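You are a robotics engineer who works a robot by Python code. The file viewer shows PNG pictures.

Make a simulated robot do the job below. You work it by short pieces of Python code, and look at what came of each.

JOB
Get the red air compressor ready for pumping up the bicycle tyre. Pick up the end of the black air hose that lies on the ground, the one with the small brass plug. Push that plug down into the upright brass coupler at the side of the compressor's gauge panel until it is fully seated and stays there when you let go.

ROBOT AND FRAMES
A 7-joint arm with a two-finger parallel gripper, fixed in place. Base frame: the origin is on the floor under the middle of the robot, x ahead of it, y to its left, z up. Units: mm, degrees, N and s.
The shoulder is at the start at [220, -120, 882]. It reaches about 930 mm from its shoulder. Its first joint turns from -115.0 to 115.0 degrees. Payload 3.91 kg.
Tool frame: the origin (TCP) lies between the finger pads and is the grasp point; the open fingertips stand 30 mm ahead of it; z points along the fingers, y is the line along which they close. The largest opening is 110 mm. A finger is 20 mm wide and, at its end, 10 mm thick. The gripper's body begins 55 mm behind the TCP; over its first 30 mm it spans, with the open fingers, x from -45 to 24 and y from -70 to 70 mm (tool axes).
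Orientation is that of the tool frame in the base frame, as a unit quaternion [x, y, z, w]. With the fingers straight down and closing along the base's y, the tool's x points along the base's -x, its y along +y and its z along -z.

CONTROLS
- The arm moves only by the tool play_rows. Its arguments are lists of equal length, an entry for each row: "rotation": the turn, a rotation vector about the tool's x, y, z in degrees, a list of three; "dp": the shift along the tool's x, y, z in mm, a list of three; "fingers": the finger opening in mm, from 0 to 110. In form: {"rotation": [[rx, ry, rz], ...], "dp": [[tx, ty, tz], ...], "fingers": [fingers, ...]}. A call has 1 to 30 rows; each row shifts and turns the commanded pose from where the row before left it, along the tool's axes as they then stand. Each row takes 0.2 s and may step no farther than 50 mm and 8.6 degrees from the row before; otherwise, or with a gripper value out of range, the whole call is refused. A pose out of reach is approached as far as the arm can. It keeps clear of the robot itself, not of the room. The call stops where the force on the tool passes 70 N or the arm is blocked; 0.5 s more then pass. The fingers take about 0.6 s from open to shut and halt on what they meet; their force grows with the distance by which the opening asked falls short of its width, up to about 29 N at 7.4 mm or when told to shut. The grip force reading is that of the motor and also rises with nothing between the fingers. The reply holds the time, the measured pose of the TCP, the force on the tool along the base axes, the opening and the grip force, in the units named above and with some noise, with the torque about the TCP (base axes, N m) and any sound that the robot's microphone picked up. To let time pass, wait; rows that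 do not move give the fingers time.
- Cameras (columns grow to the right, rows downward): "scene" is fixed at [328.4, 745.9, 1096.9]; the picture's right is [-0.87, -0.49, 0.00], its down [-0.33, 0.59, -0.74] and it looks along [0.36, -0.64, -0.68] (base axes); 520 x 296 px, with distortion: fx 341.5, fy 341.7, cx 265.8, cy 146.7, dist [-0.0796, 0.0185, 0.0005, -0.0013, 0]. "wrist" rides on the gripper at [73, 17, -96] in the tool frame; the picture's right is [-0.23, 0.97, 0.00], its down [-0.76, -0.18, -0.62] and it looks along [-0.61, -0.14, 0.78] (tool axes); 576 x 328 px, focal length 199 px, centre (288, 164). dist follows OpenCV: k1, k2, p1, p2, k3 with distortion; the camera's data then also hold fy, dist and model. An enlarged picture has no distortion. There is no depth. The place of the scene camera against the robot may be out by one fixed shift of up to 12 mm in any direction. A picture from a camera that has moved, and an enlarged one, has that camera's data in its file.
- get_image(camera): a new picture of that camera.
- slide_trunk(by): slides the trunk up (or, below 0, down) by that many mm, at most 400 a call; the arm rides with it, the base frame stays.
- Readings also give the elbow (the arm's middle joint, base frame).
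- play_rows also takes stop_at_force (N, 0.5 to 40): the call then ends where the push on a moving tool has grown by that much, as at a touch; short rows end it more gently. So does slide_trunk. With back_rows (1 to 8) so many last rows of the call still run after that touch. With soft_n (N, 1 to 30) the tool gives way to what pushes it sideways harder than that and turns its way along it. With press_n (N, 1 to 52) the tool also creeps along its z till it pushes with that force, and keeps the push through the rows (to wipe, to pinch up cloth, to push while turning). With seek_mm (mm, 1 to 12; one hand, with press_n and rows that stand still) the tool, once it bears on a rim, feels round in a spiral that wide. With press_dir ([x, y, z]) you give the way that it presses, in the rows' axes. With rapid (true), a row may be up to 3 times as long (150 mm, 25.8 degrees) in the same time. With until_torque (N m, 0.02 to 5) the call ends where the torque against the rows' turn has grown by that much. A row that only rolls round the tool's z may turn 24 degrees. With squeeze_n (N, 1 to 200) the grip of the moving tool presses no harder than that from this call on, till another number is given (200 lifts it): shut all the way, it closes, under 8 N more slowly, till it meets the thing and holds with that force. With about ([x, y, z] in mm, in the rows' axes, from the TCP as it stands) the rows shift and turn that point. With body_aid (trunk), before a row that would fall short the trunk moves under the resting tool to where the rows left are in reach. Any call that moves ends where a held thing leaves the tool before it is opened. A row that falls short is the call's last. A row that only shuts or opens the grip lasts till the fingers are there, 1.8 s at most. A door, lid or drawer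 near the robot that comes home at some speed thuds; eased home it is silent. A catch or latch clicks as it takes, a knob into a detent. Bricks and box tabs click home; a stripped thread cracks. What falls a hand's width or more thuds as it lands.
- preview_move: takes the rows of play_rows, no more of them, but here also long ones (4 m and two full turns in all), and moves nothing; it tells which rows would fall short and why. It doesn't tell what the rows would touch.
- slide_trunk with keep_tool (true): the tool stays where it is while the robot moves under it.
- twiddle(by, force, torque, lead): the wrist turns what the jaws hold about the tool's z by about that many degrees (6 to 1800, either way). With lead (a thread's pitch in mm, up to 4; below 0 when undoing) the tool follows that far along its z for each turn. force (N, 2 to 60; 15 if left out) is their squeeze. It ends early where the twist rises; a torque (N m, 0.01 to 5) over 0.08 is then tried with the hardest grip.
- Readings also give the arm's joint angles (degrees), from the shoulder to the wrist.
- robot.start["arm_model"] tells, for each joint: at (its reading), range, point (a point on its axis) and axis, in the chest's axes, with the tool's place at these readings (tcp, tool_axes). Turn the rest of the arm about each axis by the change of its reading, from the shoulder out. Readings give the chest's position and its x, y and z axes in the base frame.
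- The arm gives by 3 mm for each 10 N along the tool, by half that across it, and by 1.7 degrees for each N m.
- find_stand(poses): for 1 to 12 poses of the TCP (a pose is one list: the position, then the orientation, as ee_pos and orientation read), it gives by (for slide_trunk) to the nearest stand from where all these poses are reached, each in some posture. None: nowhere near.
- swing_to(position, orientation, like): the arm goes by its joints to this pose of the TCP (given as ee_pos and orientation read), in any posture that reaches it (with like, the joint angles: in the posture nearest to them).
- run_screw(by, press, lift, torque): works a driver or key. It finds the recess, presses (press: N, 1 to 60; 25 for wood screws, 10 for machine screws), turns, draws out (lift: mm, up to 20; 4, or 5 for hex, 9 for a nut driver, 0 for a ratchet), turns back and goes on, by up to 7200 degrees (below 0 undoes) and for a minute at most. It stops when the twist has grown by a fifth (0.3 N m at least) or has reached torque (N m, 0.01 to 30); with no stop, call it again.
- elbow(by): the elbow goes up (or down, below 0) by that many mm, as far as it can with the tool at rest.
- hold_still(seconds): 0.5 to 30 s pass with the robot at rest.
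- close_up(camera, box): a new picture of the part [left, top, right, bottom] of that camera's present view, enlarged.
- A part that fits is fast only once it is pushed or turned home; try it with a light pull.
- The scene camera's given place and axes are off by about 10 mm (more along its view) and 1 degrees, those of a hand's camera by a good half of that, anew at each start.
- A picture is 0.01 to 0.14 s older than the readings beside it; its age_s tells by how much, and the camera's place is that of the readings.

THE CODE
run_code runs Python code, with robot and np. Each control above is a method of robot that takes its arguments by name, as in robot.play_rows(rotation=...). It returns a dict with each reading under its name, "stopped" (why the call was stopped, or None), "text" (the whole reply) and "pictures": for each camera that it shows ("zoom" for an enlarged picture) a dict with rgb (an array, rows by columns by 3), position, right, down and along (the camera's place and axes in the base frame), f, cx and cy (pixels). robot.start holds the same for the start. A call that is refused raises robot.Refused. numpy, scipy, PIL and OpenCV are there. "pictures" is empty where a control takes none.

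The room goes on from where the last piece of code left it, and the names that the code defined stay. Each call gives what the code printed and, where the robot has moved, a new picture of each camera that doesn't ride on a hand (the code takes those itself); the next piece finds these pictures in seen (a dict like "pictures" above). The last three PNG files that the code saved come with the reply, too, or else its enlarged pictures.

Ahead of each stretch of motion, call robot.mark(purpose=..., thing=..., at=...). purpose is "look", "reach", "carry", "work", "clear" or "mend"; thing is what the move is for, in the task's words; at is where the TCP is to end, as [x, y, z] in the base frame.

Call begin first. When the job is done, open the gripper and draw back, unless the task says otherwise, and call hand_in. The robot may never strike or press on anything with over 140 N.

Request:
begin()

```text
The code runs in /workdir/runs/start0.
clock: 0.0
ee_pos: [650.0, 153.1, 742.9]
orientation: [0.0, 1.0, 0.0, -0.001]
force: [-0.6, 0.0, -0.4]
moment: [0.0, -0.01, 0.02]
grip_width: 110.4
finger_force: 0.0
joint angles: [-43.0, 36.0, -13.9, 102.0, 11.8, 43.4, 23.0]
elbow: [411.0, 45.7, 1170.3]
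trunk travel left (down, up): [-457.0, 533.0]
chest position: [221.3, 0.4, 881.8]
chest axes: [[1.0, -0.0002, -0.0009], [0.0002, 1.0, 0.0001], [0.0009, -0.0001, 1.0]]
at 0 s; pictures: scene
```

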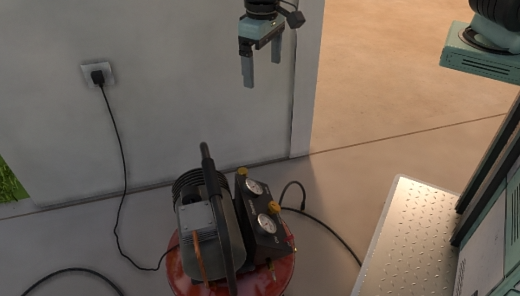

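```python
from PIL import Image
import json
print({k:v for k,v in robot.start.items() if k not in('pictures',)})
def save(p,name,s=2):
    im=Image.fromarray(p['rgb']); im=im.resize((im.width*s,im.height*s),Image.LANCZOS); im.save(name)
r=robot.get_image(camera='scene'); S=r['pictures']['scene']; save(S,'scene.png',3)
print({k:v for k,v in S.items() if k!='rgb'})
r=robot.get_image(camera='wrist'); W0=r['pictures']['wrist']; save(W0,'w0.png',3)
print({k:v for k,v in W0.items() if k!='rgb'})
r=robot.close_up(camera='scene',box=[220,150,370,296]); Z=r['pictures']['zoom']; save(Z,'z.png',1)
print({k:v for k,v in Z.items() if k!='rgb'},Z['rgb'].shape)
```

```text
{'stopped': None, 'text': 'clock: 0.0\nee_pos: [650.0, 153.1, 742.9]\norientation: [0.0, 1.0, 0.0, -0.001]\nforce: [-0.6, 0.0, -0.4]\nmoment: [0.0, -0.01, 0.02]\ngrip_width: 110.4\nfinger_force: 0.0\njoint angles: [-43.0, 36.0, -13.9, 102.0, 11.8, 43.4, 23.0]\nelbow: [411.0, 45.7, 1170.3]\ntrunk travel left (down, up): [-457.0, 533.0]\nchest position: [221.3, 0.4, 881.8]\nchest axes: [[1.0, -0.0002, -0.0009], [0.0002, 1.0, 0.0001], [0.0009, -0.0001, 1.0]]', 'clock': 0.0, 'ee_pos': [650.0, 153.1, 742.9], 'orientation': [0.0, 1.0, 0.0, -0.001], 'force': [-0.6, 0.0, -0.4], 'moment': [0.0, -0.01, 0.02], 'grip_width': 110.4, 'finger_force': 0.0, 'joint angles': [-43.0, 36.0, -13.9, 102.0, 11.8, 43.4, 23.0], 'elbow': [411.0, 45.7, 1170.3], 'trunk travel left (down, up)': [-457.0, 533.0], 'chest position': [221.3, 0.4, 881.8], 'chest axes': [[1.0, -0.0002, -0.0009], [0.0002, 1.0, 0.0001], [0.0009, -0.0001, 1.0]], 'arm_model': {'at': [-42.95, 36.03, -13.87, 102.03, 11.82, 43.37, 23.04], 'range': [[-112.0, 112.0], [-18.0, 155.0], [-147.0, 147.0], [2.0, 147.0], [-164.0, 164.0], [-115.0, 115.0], [-172.0, 172.0]], 'point': [[-0.7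, -119.9, -99.6], [-0.8, -119.9, 0.4], [48.4, -74.1, 93.1], [191.2, 46.7, 287.5], [281.6, 93.5, 234.4], [427.2, 155.1, 67.3], [427.3, 155.1, -2.7]], 'axis': [[0.0009, -0.0001, -1.0], [-0.6814, 0.7319, -0.0007], [0.4297, 0.4008, 0.8091], [-0.5194, 0.8427, -0.1416], [0.6328, 0.268, -0.7264], [-0.3908, 0.9205, -0.0008], [0.001, -0.0004, -1.0]], 'slides': [False, False, False, False, False, False, False], 'tcp': [427.4, 155.0, -137.7], 'tool_axes': [[-1.0, 0.0006, -0.001], [0.0006, 1.0, -0.0004], [0.001, -0.0004, -1.0]]}}
{'position': array([ 328.4,  745.9, 1096.9]), 'right': array([-0.8717, -0.49  ,  0.    ]), 'down': array([-0.3321,  0.5908, -0.7353]), 'along': array([ 0.3603, -0.641 , -0.6777]), 'f': 341.5, 'cx': 265.8, 'cy': 146.7, 'fy': 341.7, 'dist': array([-0.0796,  0.0185,  0.0005, -0.0013,  0.    ]), 'model': 'radial', 'age_s': 0.088}
{'position': array([576.9, 172.3, 837. ]), 'right': array([ 0.2277,  0.9738, -0.0021]), 'down': array([ 0.7621, -0.1769,  0.6228]), 'along': array([ 0.6061, -0.1434, -0.7823]), 'f': 199.3, 'cx': 288.0, 'cy': 164.0, 'age_s': 0.039}
{'position': array([ 328.4,  745.9, 1096.9]), 'right': array([-0.8717, -0.49  ,  0.    ]), 'down': array([-0.3321,  0.5908, -0.7353]), 'along': array([ 0.3603, -0.641 , -0.6777]), 'f': 675.7, 'cx': 200.2, 'cy': -6.7, 'age_s': 0.088} (295, 520, 3)
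at 0 s; pictures: scene.png, w0.png, z.png
```

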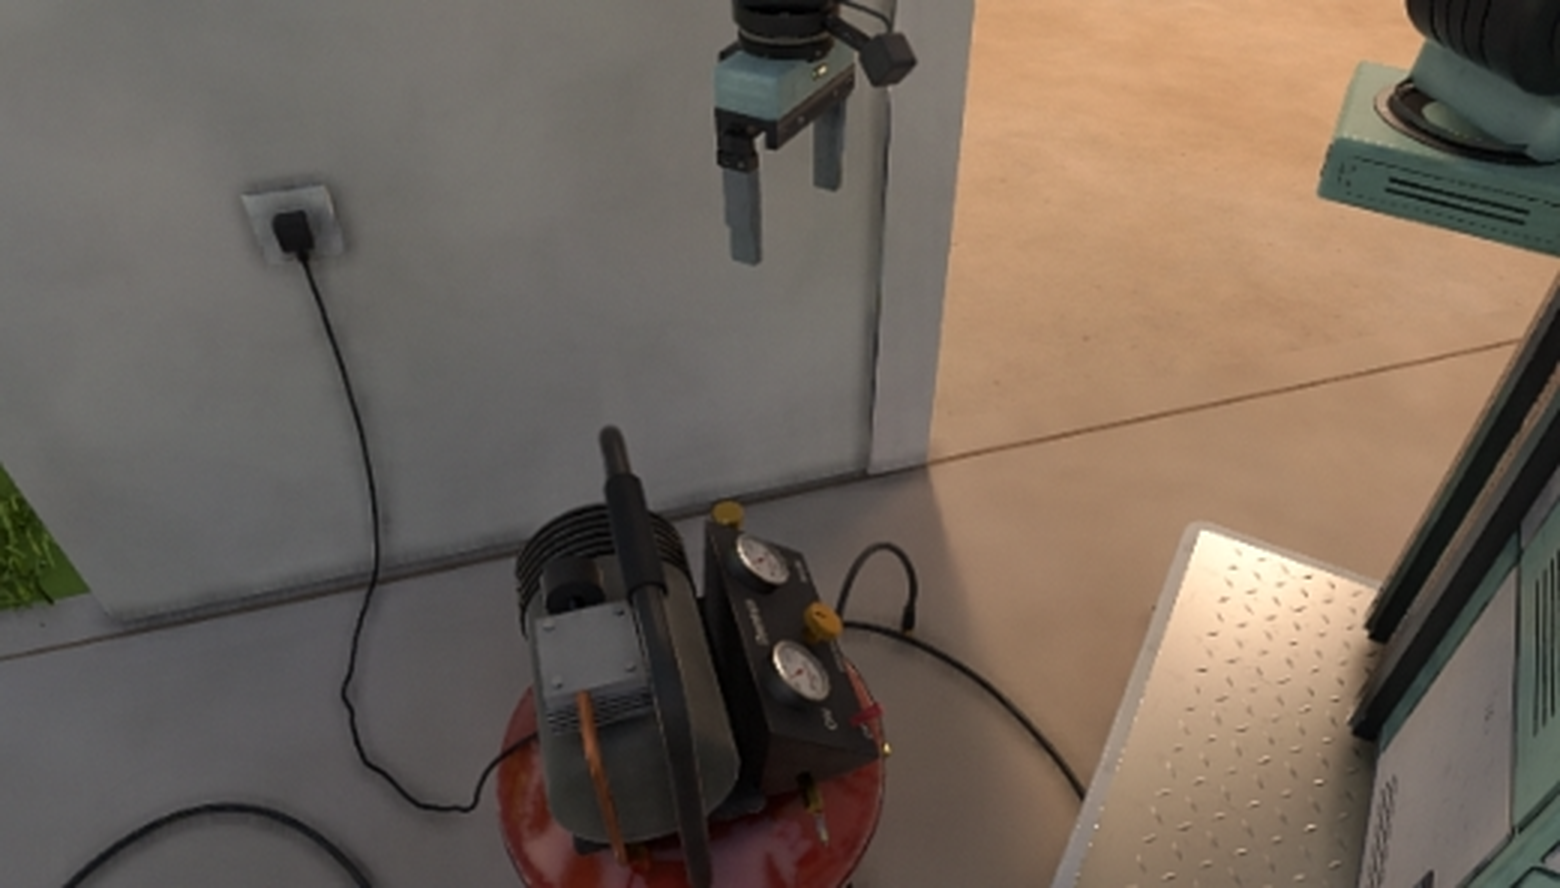

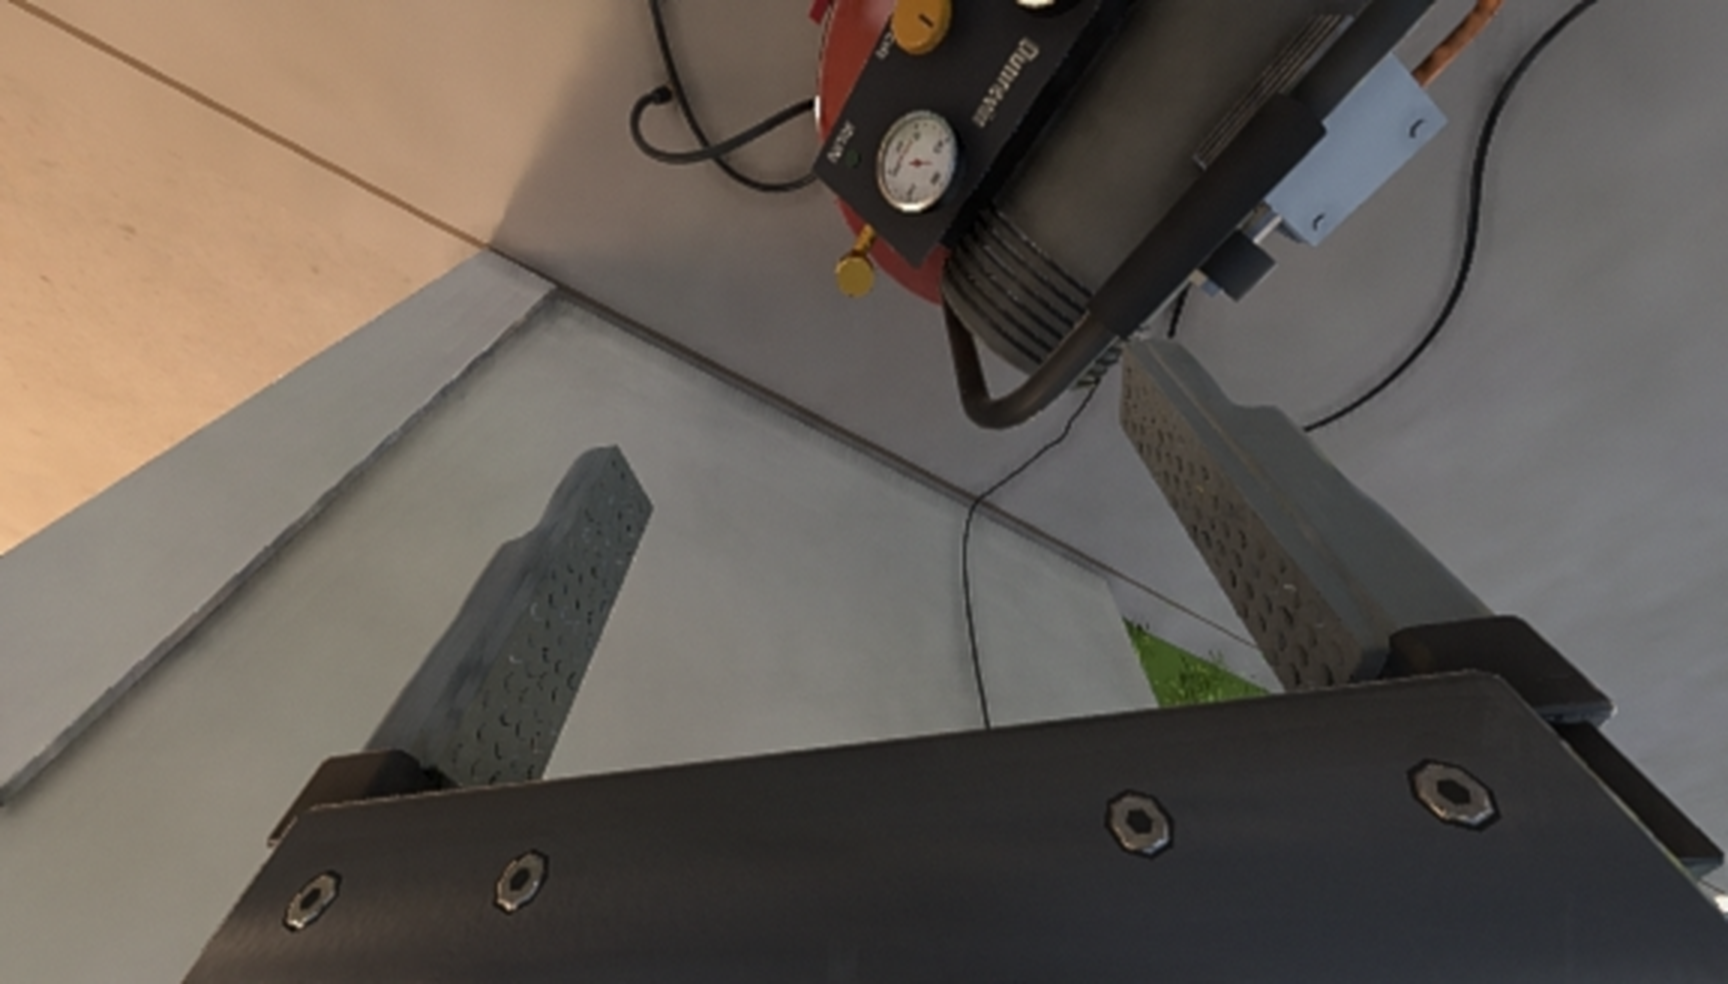

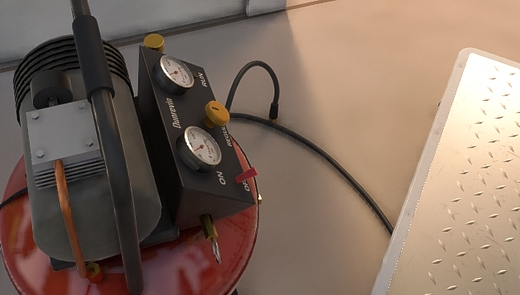

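```python
def zoom(cam,box,name=None,s=2):
    p=robot.close_up(camera=cam,box=box)['pictures']['zoom']
    if name: save(p,name,s)
    return p
Zs1=zoom('scene',[265,175,325,220])
Zs2=zoom('scene',[220,155,280,195])
Zw1=zoom('wrist',[195,10,285,70])
Zw2=zoom('wrist',[250,60,330,110])
def cat(ps,name,s=2):
    ims=[Image.fromarray(p['rgb']) for p in ps]
    ims=[i.resize((i.width*s,i.height*s),Image.LANCZOS) for i in ims]
    o=Image.new('RGB',(max(i.width for i in ims),sum(i.height for i in ims)))
    y=0
    for i in ims: o.paste(i,(0,y)); y+=i.height
    o.save(name)
cat([Zs1,Zs2],'a.png');cat([Zw1,Zw2],'b.png')
for p in (Zs1,Zs2,Zw1,Zw2): print(p['rgb'].shape,p['f'],p['cx'],p['cy'])
```

```text
(295, 520, 3) 2220.0 68.7 -183.9
(295, 520, 3) 2513.7 376.2 -60.9
(328, 576, 3) 1089.8 550.4 841.9
(328, 576, 3) 1307.7 274.9 682.2
at 0 s; pictures: a.png, b.png
```

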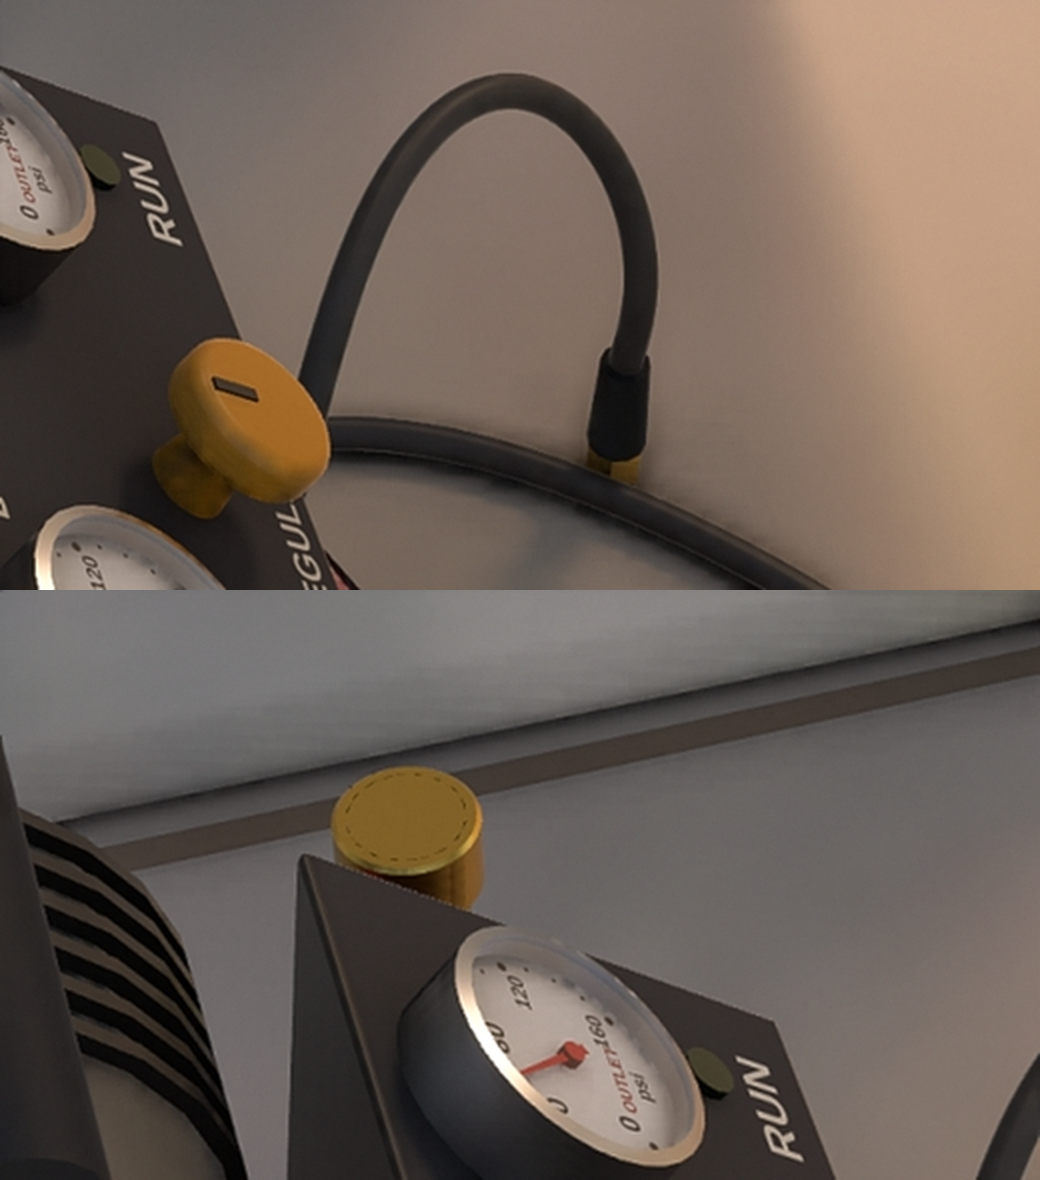

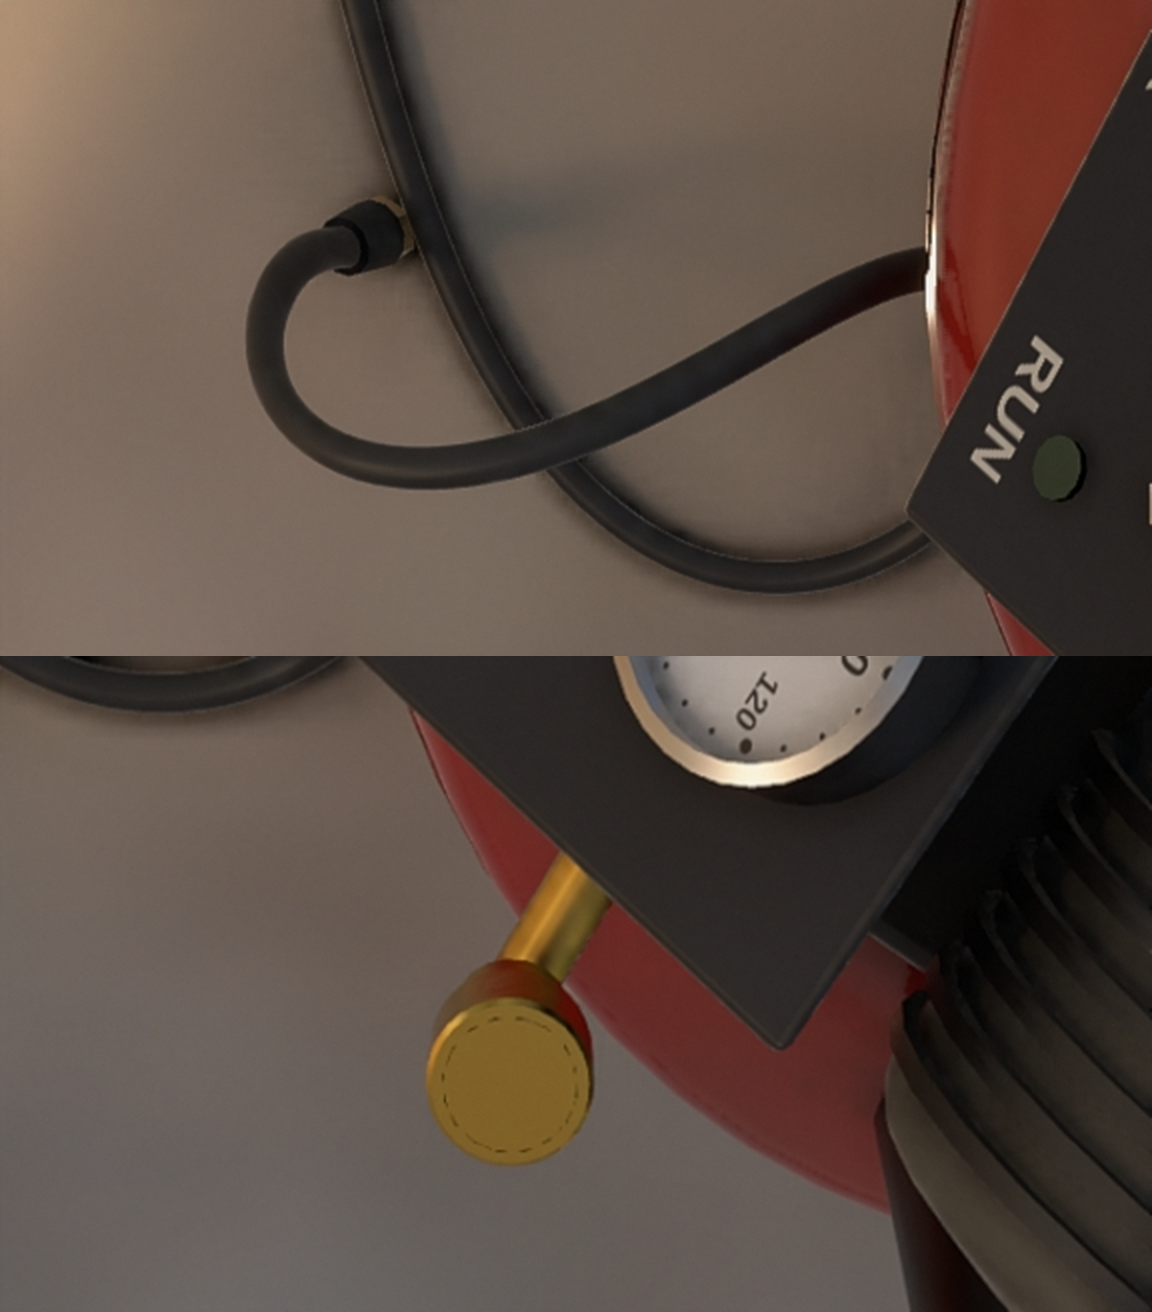

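```python
import cv2
from scipy.spatial.transform import Rotation as Rot
np.set_printoptions(precision=1,suppress=True)
def ray(p,u,v):
    if 'dist' in p and p.get('dist') is not None:
        K=np.array([[p['f'],0,p['cx']],[0,p['fy'],p['cy']],[0,0,1]])
        x,y=cv2.undistortPoints(np.array([[[u,v]]],float),K,np.array(p['dist']))[0,0]
    else: x,y=(u-p['cx'])/p['f'],(v-p['cy'])/p['f']
    d=np.array(p['right'])*x+np.array(p['down'])*y+np.array(p['along'])
    return np.array(p['position'],float),d/np.linalg.norm(d)
def tri(*rs):
    A=np.zeros((3,3));b=np.zeros(3)
    for o,d in rs:
        M=np.eye(3)-np.outer(d,d);A+=M;b+=M@o
    X=np.linalg.solve(A,b)
    return X,[round(float(np.linalg.norm(np.cross(X-o,d))),1) for o,d in rs]
def onz(r,z):
    o,d=r;return o+d*(z-o[2])/d[2]
def proj(p,X):
    d=np.array(X,float)-p['position'];z=d@p['along']
    return np.array([p['cx']+p['f']*(d@p['right'])/z,p['cy']+p['f']*(d@p['down'])/z])
print('coupler',tri(ray(Zs2,407/2,230/2),ray(Zw2,510/2,427/2)))
print('sleeve top',tri(ray(Zs1,627/2,362/2),ray(Zw1,345/2,247/2)))
print('sleeve bot',tri(ray(Zs1,617/2,445/2),ray(Zw1,378/2,232/2)))
print('panel corner',tri(ray(Zs1,157/2,123/2),ray(Zw1,908/2,512/2)))
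print('panel corner2',tri(ray(Zs2,303/2,266/2),ray(Zw2,782/2,(1048-656)/2)))
print('lamp',tri(ray(Zs1,100/2,165/2),ray(Zw1,1057/2,468/2)))
print('door corner',tri(ray(S,928/3,463/3),ray(W0,487/3,247/3)))
for uv in [(340,432),(450,445),(620,495),(800,585)]: print(onz(ray(Zs1,uv[0]/2,uv[1]/2),6))
for uv in [(360,0),(420,210),(530,420),(650,545),(780,578),(910,535)]: print(onz(ray(Zw1,uv[0]/2,uv[1]/2),6))
sp=np.array([(630,350),(640,280),(630,200),(590,125),(520,90),(450,110),(390,185),(345,290),(315,390)])
wp=np.array([(340,247),(300,255),(272,295),(266,350),(285,405),(340,452),(420,470),(520,452),(620,415),(720,360),(820,305),(920,268)])
wpi=np.array([np.interp(np.linspace(0,len(wp)-1,200),range(len(wp)),wp[:,k]) for k in (0,1)]).T
for s in sp:
    res=[tri(ray(Zs1,*(s/2)),ray(Zw1,*(w/2))) for w in wpi]
    e=np.array([r[1][0] for r in res]); i=e.argmin(); print(s,wpi[i],res[i])
```

```text
coupler (array([759.9, 122.5, 294.3]), [5.1, 5.1])
sleeve top (array([604.1, -74.7,   9.7]), [11.5, 11.5])
sleeve bot (array([603.8, -74.8, -32. ]), [11.8, 11.8])
panel corner (array([674.9, 105.2, 258.3]), [7.1, 7.1])
panel corner2 (array([748.9, 177.7, 340.6]), [4.0, 4.0])
lamp (array([669.7, 143.3, 283.9]), [6.8, 6.8])
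door corner (array([ 716.8, -404.9,  -50. ]), [14.1, 14.1])
[679.4  -4.    6. ]
[648.2 -16.    6. ]
[595.6 -24.4   6. ]
[535.9 -21.    6. ]
[537.4 -50.    6. ]
[590.5 -54.3   6. ]
[652.9 -42.8   6. ]
[697.6 -17.1   6. ]
[717.6  23.2   6. ]
[715.  71.   6.]
[630 350] [302.1 419.6] (array([ 642.7, -152.3,  -95.9]), [0.0, 0.0])
[640 280] [293.  411.8] (array([ 635.3, -132.5,  -33. ]), [0.1, 0.1])
[630 200] [299.1 417. ] (array([ 632.8, -107.6,   34.3]), [0.1, 0.1])
[590 125] [335.6 448.2] (array([638.4, -79.8,  94.2]), [0.2, 0.2])
[520  90] [428.  468.6] (array([644.8, -38.8, 146.8]), [0.1, 0.1])
[450 110] [588.3 426.7] (array([639.9,  21.7, 201.2]), [0.0, 0.0])
[390 185] [809.4 310.8] (array([624.6,  91.4, 251.2]), [0.0, 0.0])
[345 290] [920. 268.] (array([623.3, 117.2, 238.8]), [0.0, 0.0])
[315 390] [920. 268.] (array([629.3, 113.7, 191.1]), [2.4, 2.4])
at 0 s; pictures: none, as the robot has not moved
```

```python
def gam(p,g=0.6):
    q=dict(p); q['rgb']=(255*(p['rgb']/255.)**g).astype(np.uint8); return q
Zs3=zoom('scene',[290,195,318,215]); Zw3=zoom('wrist',[205,20,240,42])
cat([gam(Zs3),gam(Zw3)],'a.png')
Zs4=zoom('scene',[215,30,305,95]); Zs5=zoom('scene',[270,135,340,175])
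cat([gam(Zs4),gam(Zs5)],'b.png')
Zw5=zoom('wrist',[135,60,225,115]); Zw6=zoom('wrist',[400,10,500,100])
cat([gam(Zw5),gam(Zw6)],'c.png')
for p in (Zs3,Zw3,Zs4,Zs5,Zw5,Zw6): print(p['rgb'].shape,p['f'],p['cx'],p['cy'])
```

```text
(295, 520, 3) 4994.9 -301.4 -707.8
(328, 576, 3) 2972.1 1264.5 2146.9
(295, 520, 3) 1524.8 285.7 526.4
(295, 520, 3) 2513.7 -30.0 86.4
(328, 576, 3) 1188.8 932.1 620.2
(328, 576, 3) 726.5 -302.4 561.2
at 0 s; pictures: a.png, b.png, c.png
```

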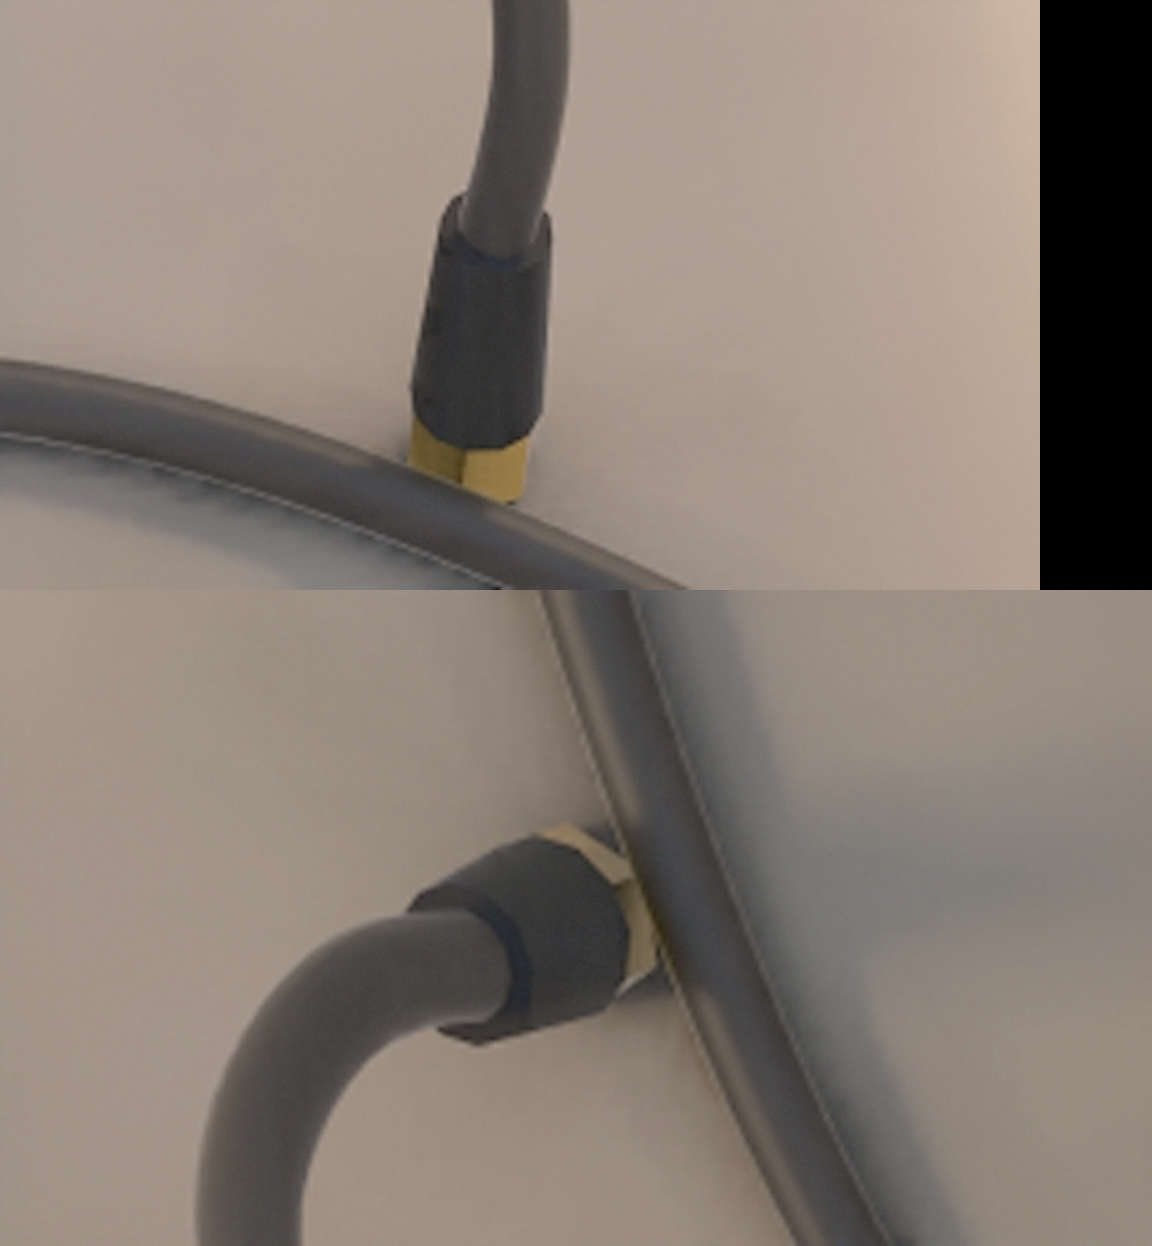

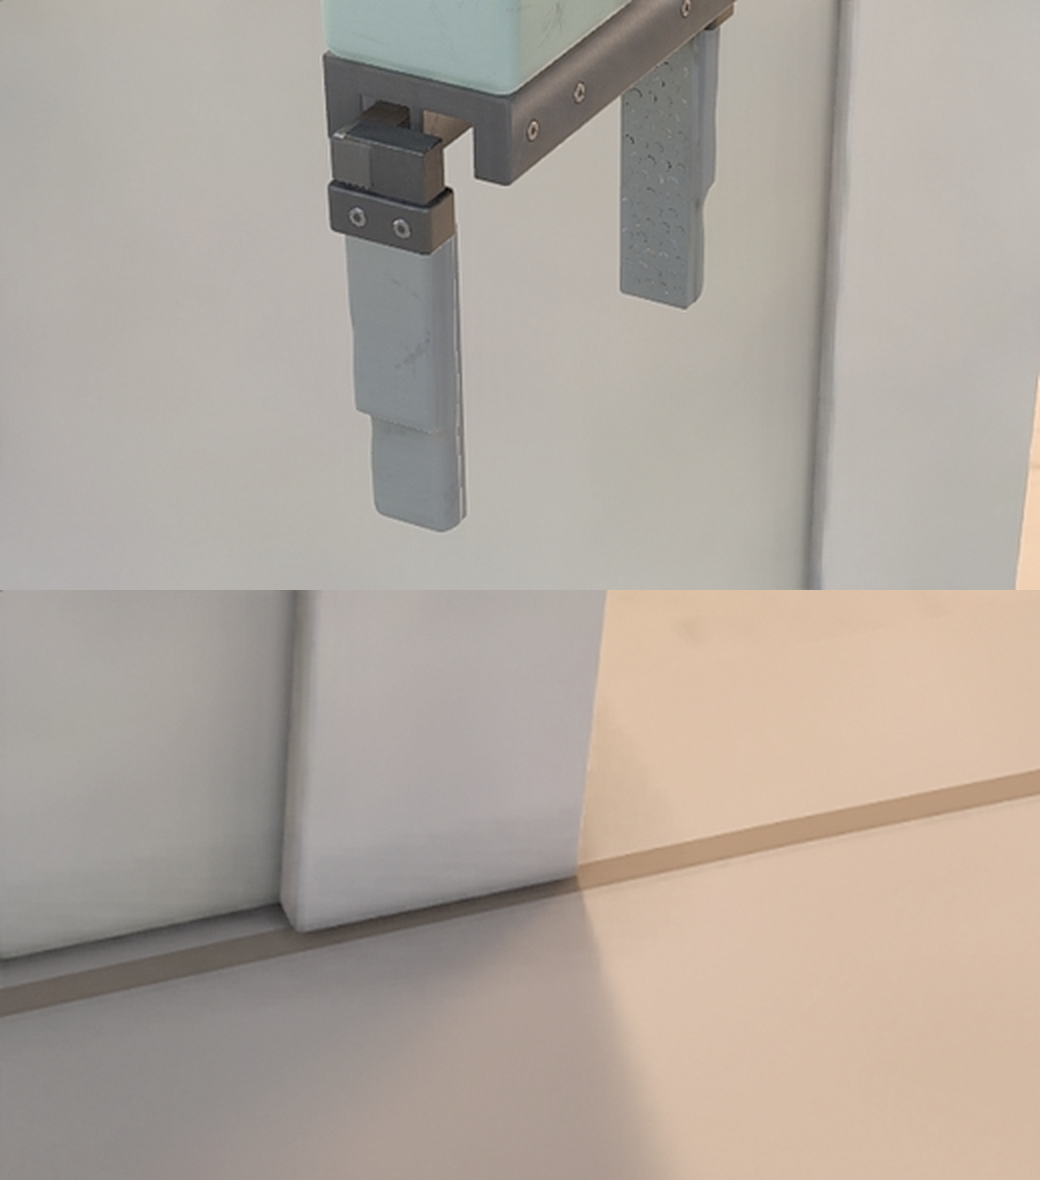

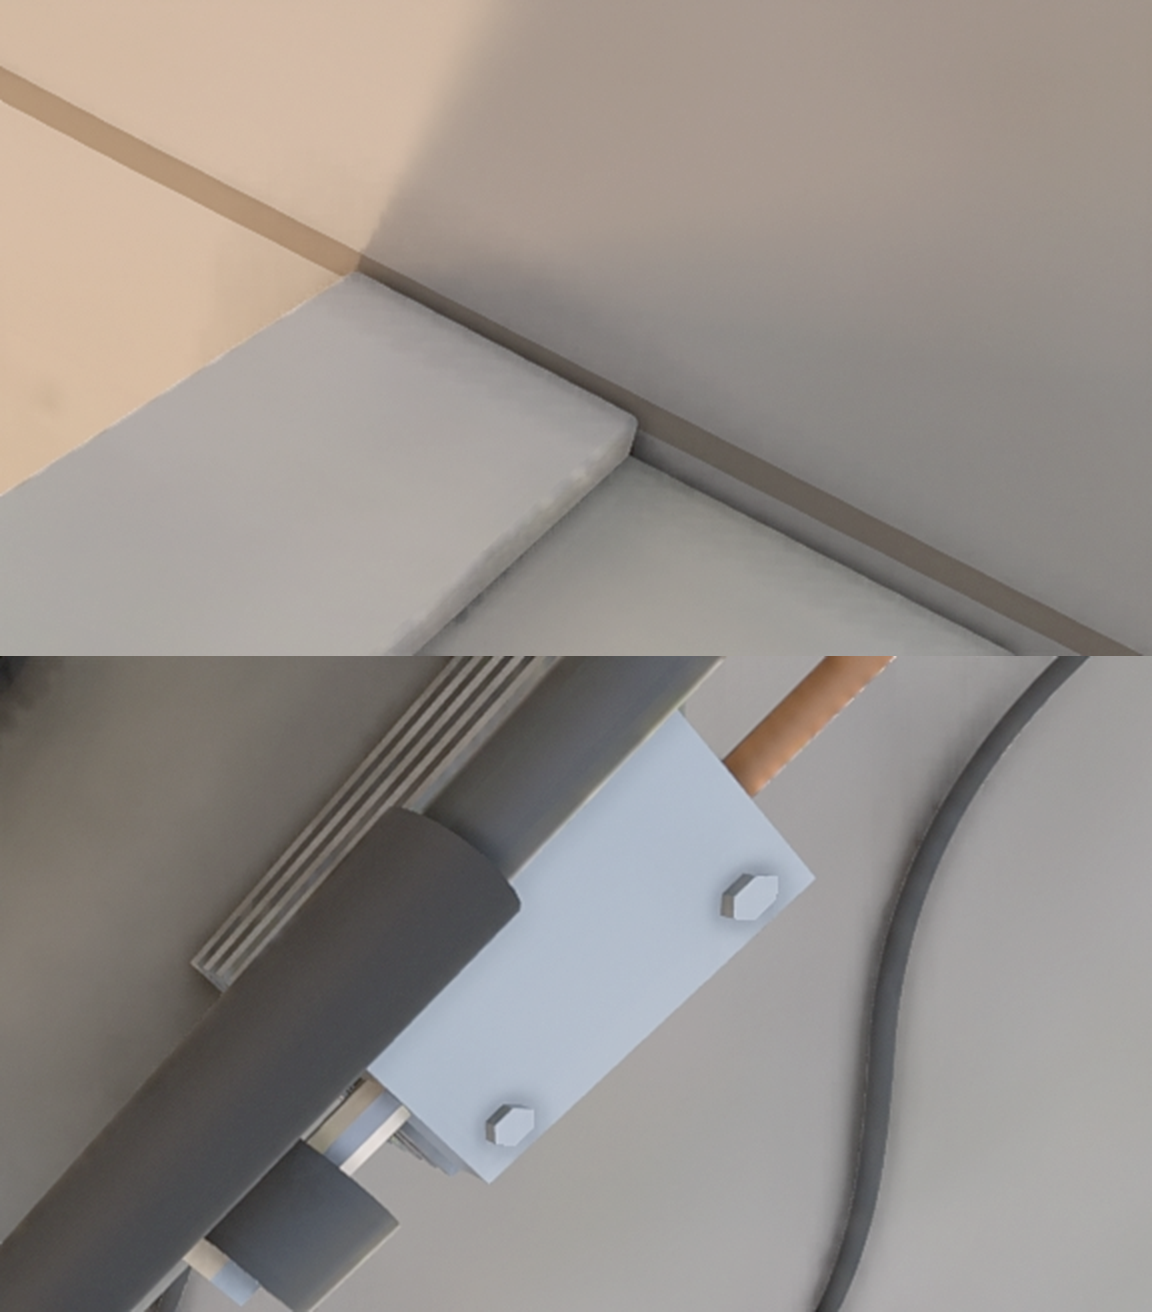

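```python
Zs6=zoom('scene',[165,190,230,240]); Zs7=zoom('scene',[10,180,70,220])
cat([gam(Zs6),gam(Zs7)],'a.png')
Zw7=zoom('wrist',[160,135,250,195]); Zw8=zoom('wrist',[345,100,435,160])
cat([gam(Zw7),gam(Zw8)],'b.png')
Zw9=zoom('wrist',[340,175,430,235]); Zs8=zoom('scene',[340,160,480,296])
cat([gam(Zw9),Zs8],'c.png')
```

```text
at 0 s; pictures: a.png, b.png, c.png
```

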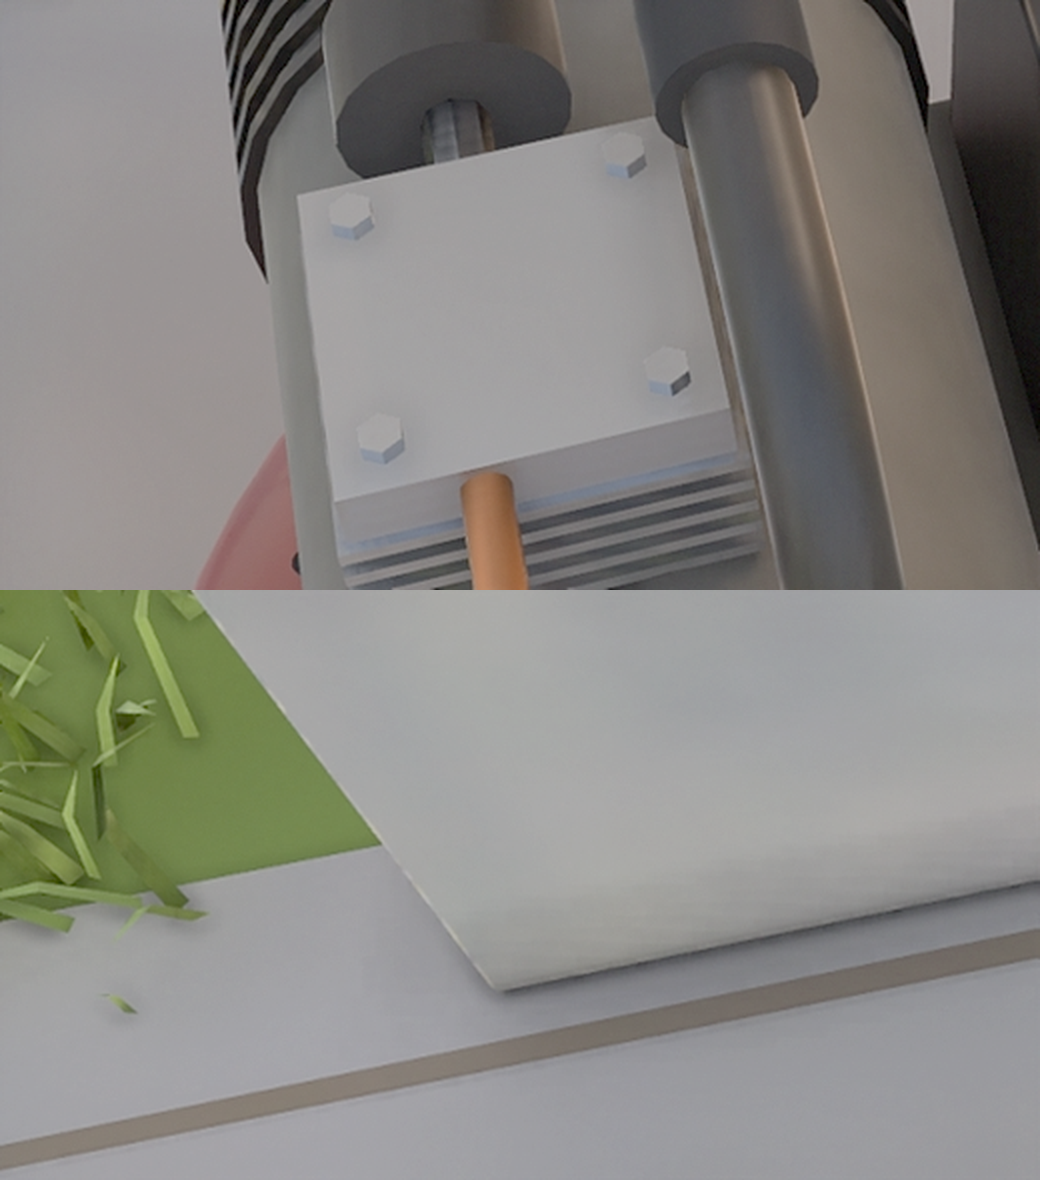

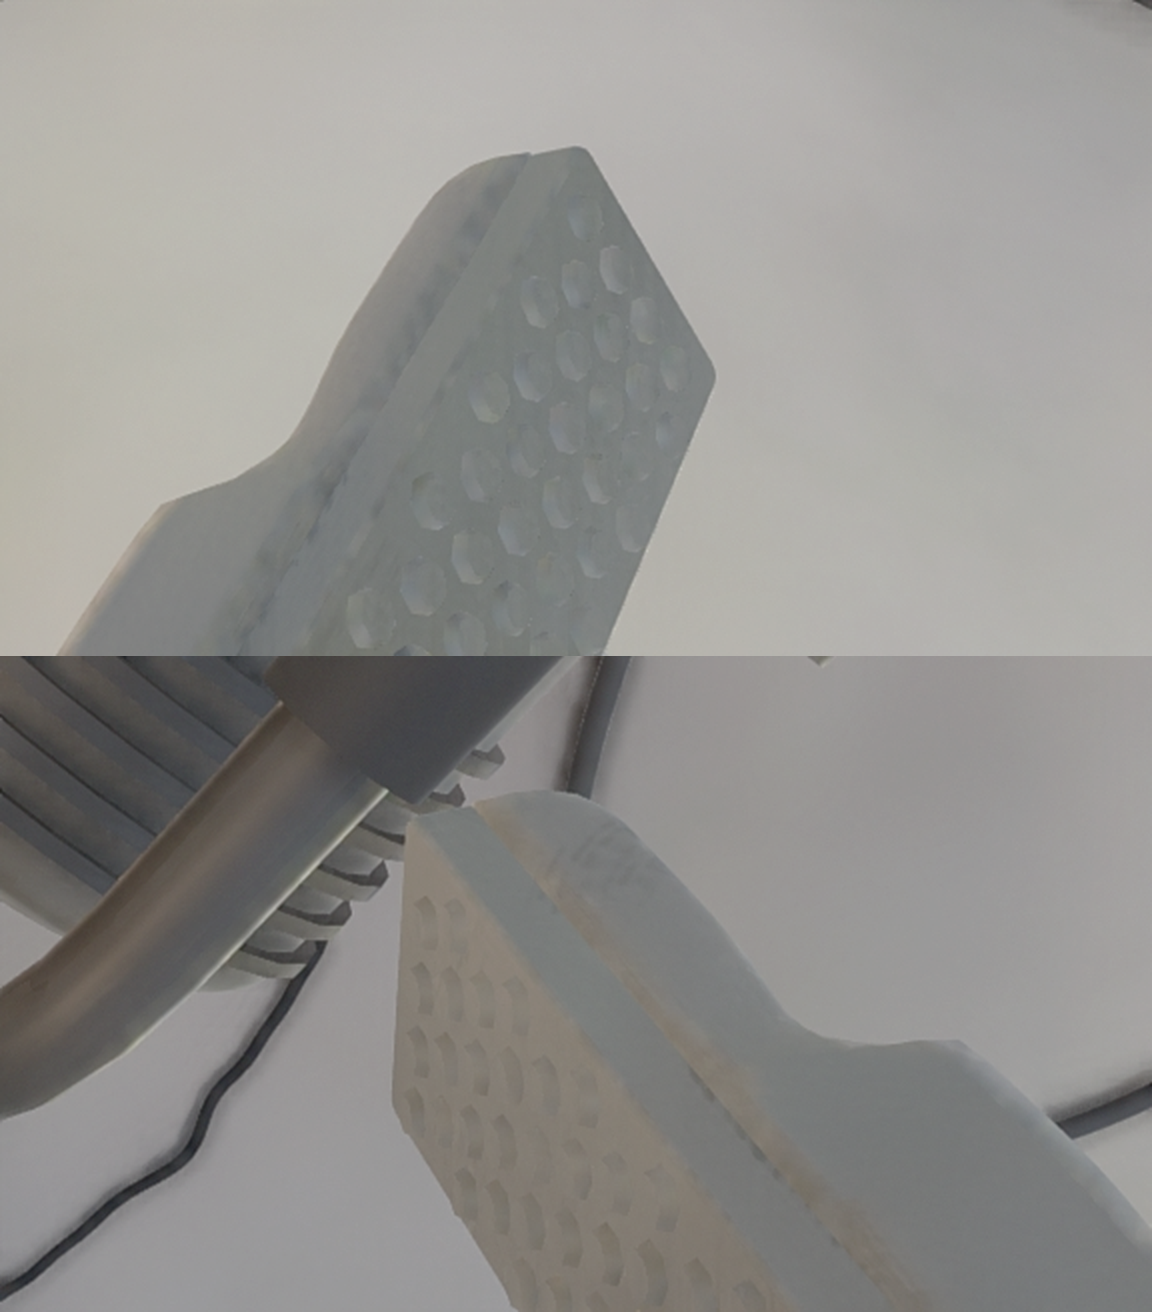

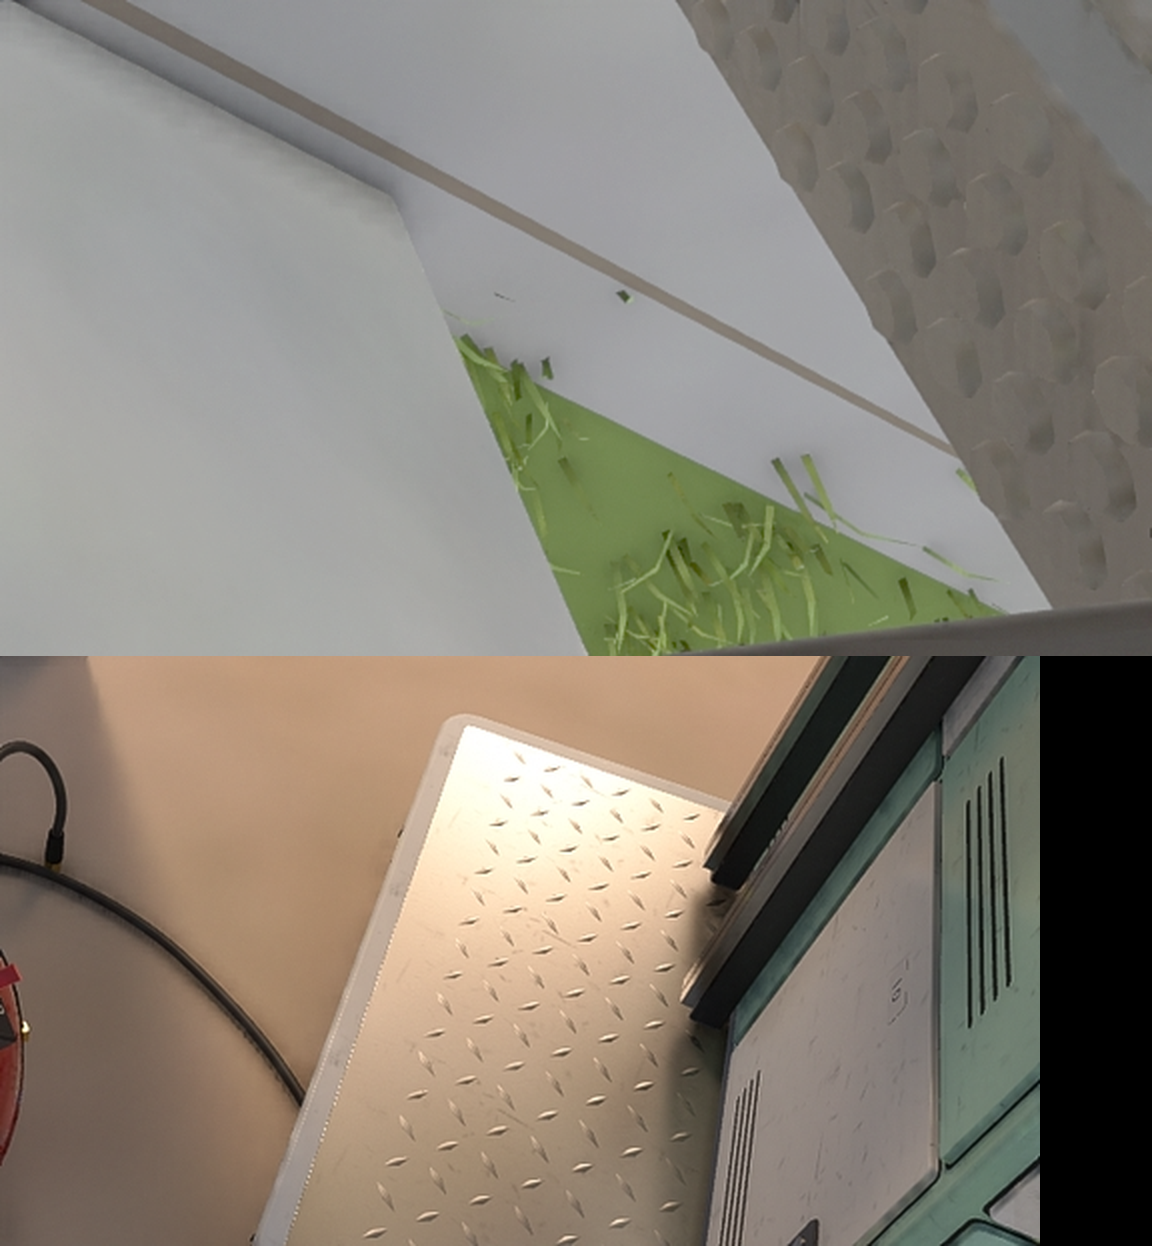

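```python
from scipy.optimize import least_squares
def isscene(p): return np.linalg.norm(np.array(p['position'])-S['position'])<1
def corr(p,x):
    d=x[:6] if isscene(p) else x[6:12]
    R=np.array([p['right'],p['down'],p['along']]).T
    R2=R@Rot.from_rotvec(np.radians(d[3:])).as_matrix()
    q=dict(p);q['position']=np.array(p['position'])+R@d[:3];q['right'],q['down'],q['along']=R2.T
    return q
R0=Rot.from_quat(robot.start['orientation']);P0=np.array(robot.start['ee_pos'])
T=lambda v:P0+R0.apply(v)
# name: (obs list in 2x px, prior xyz, prior sigma)
F={
'f1':([(Zw7,585,143),(Zs4,686,309)],T([10,-55.2,30]),[.5]*3),
'f2':([(Zw7,718,377),(Zs4,620,293)],T([-10,-55.2,30]),[.5]*3),
'f3':([(Zw8,406,162),(Zs4,467,517)],T([10,55.2,30]),[.5]*3),
'f4':([(Zw8,392,452)],T([-10,55.2,30]),[.5]*3),
'coupler':([(Zs2,407,228),(Zw2,510,429)],None,None),
'pc':([(Zs1,157,123),(Zw1,908,512)],None,None),
'pc2':([(Zs2,303,266),(Zw2,782,392)],None,None),
'lamp':([(Zs1,100,165),(Zw1,1057,468)],None,None),
'door1':([(Zs5,578,287),(Zw5,355,271)],[0,0,0],[1e5,1e5,2]),
'door2':([(Zs5,301,343),(Zw5,637,418)],[0,0,0],[1e5,1e5,2]),
'spot':([(Zs5,686,36),(Zw5,47,398)],[0,0,0],[1e5,1e5,2]),
'wallc':([(Zs7,497,401),(Zw9,392,194)],[0,0,0],[1e5,1e5,2]),
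'h1':([(Zs6,298,196),(Zw6,490,527)],None,None),
'h2':([(Zs6,335,501),(Zw6,815,223)],None,None),
'b1':([(Zs6,351,210),(Zw6,515,470)],None,None),
'b2':([(Zs6,380,432),(Zw6,755,241)],None,None),
'stop':([(Zs3,497,232),(Zw3,468,375)],None,None),
'hexe':([(Zs3,464,450),(Zw3,612,294)],None,None),
}
def BA(F,verbose=True):
    names=list(F)
    X0=[tri(*[ray(p,u/2,v/2) for p,u,v in F[n][0]])[0] if len(F[n][0])>1 else F[n][1] for n in names]
    sig=np.array([10,10,14,.8,.8,.8,4,4,6,.5,.5,.5])
    def res(x):
        out=list(x[:12]/sig)
        for i,n in enumerate(names):
            X=x[12+3*i:15+3*i]
            for p,u,v in F[n][0]:
                out+=list((proj(corr(p,x),X)-[u/2,v/2])/p['f']/(0.0007 if isscene(p) else 0.0015))
            if F[n][1] is not None: out+=list((X-F[n][1])/F[n][2])
        return np.array(out)
    s=least_squares(res,np.r_[np.zeros(12),np.ravel(X0)],loss='soft_l1')
    x=s.x;pts={n:x[12+3*i:15+3*i] for i,n in enumerate(names)}
    if verbose:
        print(np.round(x[:12],2).tolist(),s.cost)
        for n in names: print(n,pts[n],[np.round(2*proj(corr(p,x),pts[n])-[u,v]).tolist() for p,u,v in F[n][0]], '' if F[n][1] is None else pts[n]-F[n][1])
    return x[:12],pts
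CX,pts=BA(F)
C=lambda p:corr(p,CX)
print('sleeve bot',tri(ray(C(Zs3),477/2,400/2),ray(C(Zw3),548/2,330/2)))
for uv in [(340,432),(450,445),(620,495),(800,585)]: print(onz(ray(C(Zs1),uv[0]/2,uv[1]/2),6))
for uv in [(360,0),(420,210),(530,420),(650,545),(780,578),(910,535)]: print(onz(ray(C(Zw1),uv[0]/2,uv[1]/2),6))
for s in sp:
    res=[tri(ray(C(Zs1),*(s/2)),ray(C(Zw1),*(w/2))) for w in wpi]
    e=np.array([r[1][0] for r in res]); i=e.argmin(); print(s,wpi[i],res[i])
```

```text
[8.51, -11.35, 14.0, 0.3, 0.49, 0.4, -2.81, -5.74, 10.4, -0.16, 0.34, -0.2] 6.853858279505138
f1 [640.1  97.9 713. ] [[-0.0, 0.0], [1.0, 1.0]] [0.1 0.  0.1]
f2 [659.6  97.6 712.8] [[1.0, -0.0], [-1.0, -1.0]] [-0.3 -0.3 -0.1]
f3 [640.3 208.4 713. ] [[-0.0, -1.0], [0.0, -0.0]] [0.4 0.1 0.1]
f4 [659.8 208.5 712.8] [[-0.0, 0.0]] [-0.1  0.2 -0.1]
coupler [740.8 124.7 336.1] [[-1.0, -0.0], [-0.0, -1.0]] 
pc [663.6 106.7 295.8] [[-2.0, -0.0], [-1.0, -1.0]] 
pc2 [731.7 174.7 375.9] [[-0.0, -0.0], [-0.0, -0.0]] 
lamp [659.2 141.6 318.4] [[-0.0, -0.0], [-0.0, -0.0]] 
door1 [ 704.4 -378.1   -0.1] [[-1.0, -0.0], [-1.0, -1.0]] [ 704.4 -378.1   -0.1]
door2 [ 770.  -312.6    0.2] [[-1.0, 1.0], [-1.0, -0.0]] [ 770.  -312.6    0.2]
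spot [ 719.4 -507.5    0.2] [[4.0, 0.0], [2.0, 2.0]] [ 719.4 -507.5    0.2]
wallc [1546.1  443.6   -0.3] [[1.0, 0.0], [1.0, 1.0]] [1546.1  443.6   -0.3]
h1 [737.8 398.6 468.9] [[-0.0, -0.0], [-0.0, -0.0]] 
h2 [686.4 450.3 469.2] [[0.0, 0.0], [0.0, 0.0]] 
b1 [723.7 398.5 473.1] [[0.0, 0.0], [0.0, 0.0]] 
b2 [686.2 436.3 473.1] [[1.0, 1.0], [0.0, 1.0]] 
stop [598.2 -65.7  52.2] [[-1.0, 0.0], [-1.0, -1.0]] 
hexe [595.8 -56.9  17.3] [[2.0, -0.0], [1.0, 1.0]] 
sleeve bot (array([597.5, -65.4,  17.3]), [0.4, 0.4])
[675.7 -35.4   6. ]
[644.3 -47.1   6. ]
[591.4 -54.9   6. ]
[531.6 -50.7   6. ]
[543.4 -48.7   6. ]
[595.7 -52.7   6. ]
[657.2 -41.1   6. ]
[701.1 -15.5   6. ]
[720.6  24.4   6. ]
[717.7  71.5   6. ]
[630 350] [335.6 247.9] (array([597.7, -66.7,  58.3]), [0.0, 0.0])
[640 280] [306.8 253.6] (array([596.3, -64.1,  94. ]), [0.0, 0.0])
[630 200] [315.7 251.9] (array([595. , -43.4, 151.5]), [0.0, 0.0])
[590 125] [274.1 373.5] (array([618.1, -68.6, 145. ]), [0.1, 0.1])
[520  90] [326.5 440.4] (array([634.6, -55.1, 164.2]), [0.2, 0.2])
[450 110] [417.6 469.5] (array([645.4, -31.4, 173.4]), [0.2, 0.2])
[390 185] [544.1 443.1] (array([646.4,   4.8, 178.4]), [0.0, 0.0])
[345 290] [665.7 389.8] (array([642.6,  38.8, 172.9]), [0.1, 0.1])
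[315 390] [759.7 338.2] (array([638. ,  64.6, 162.2]), [0.1, 0.1])
at 0 s; pictures: none, as the robot has not moved
```

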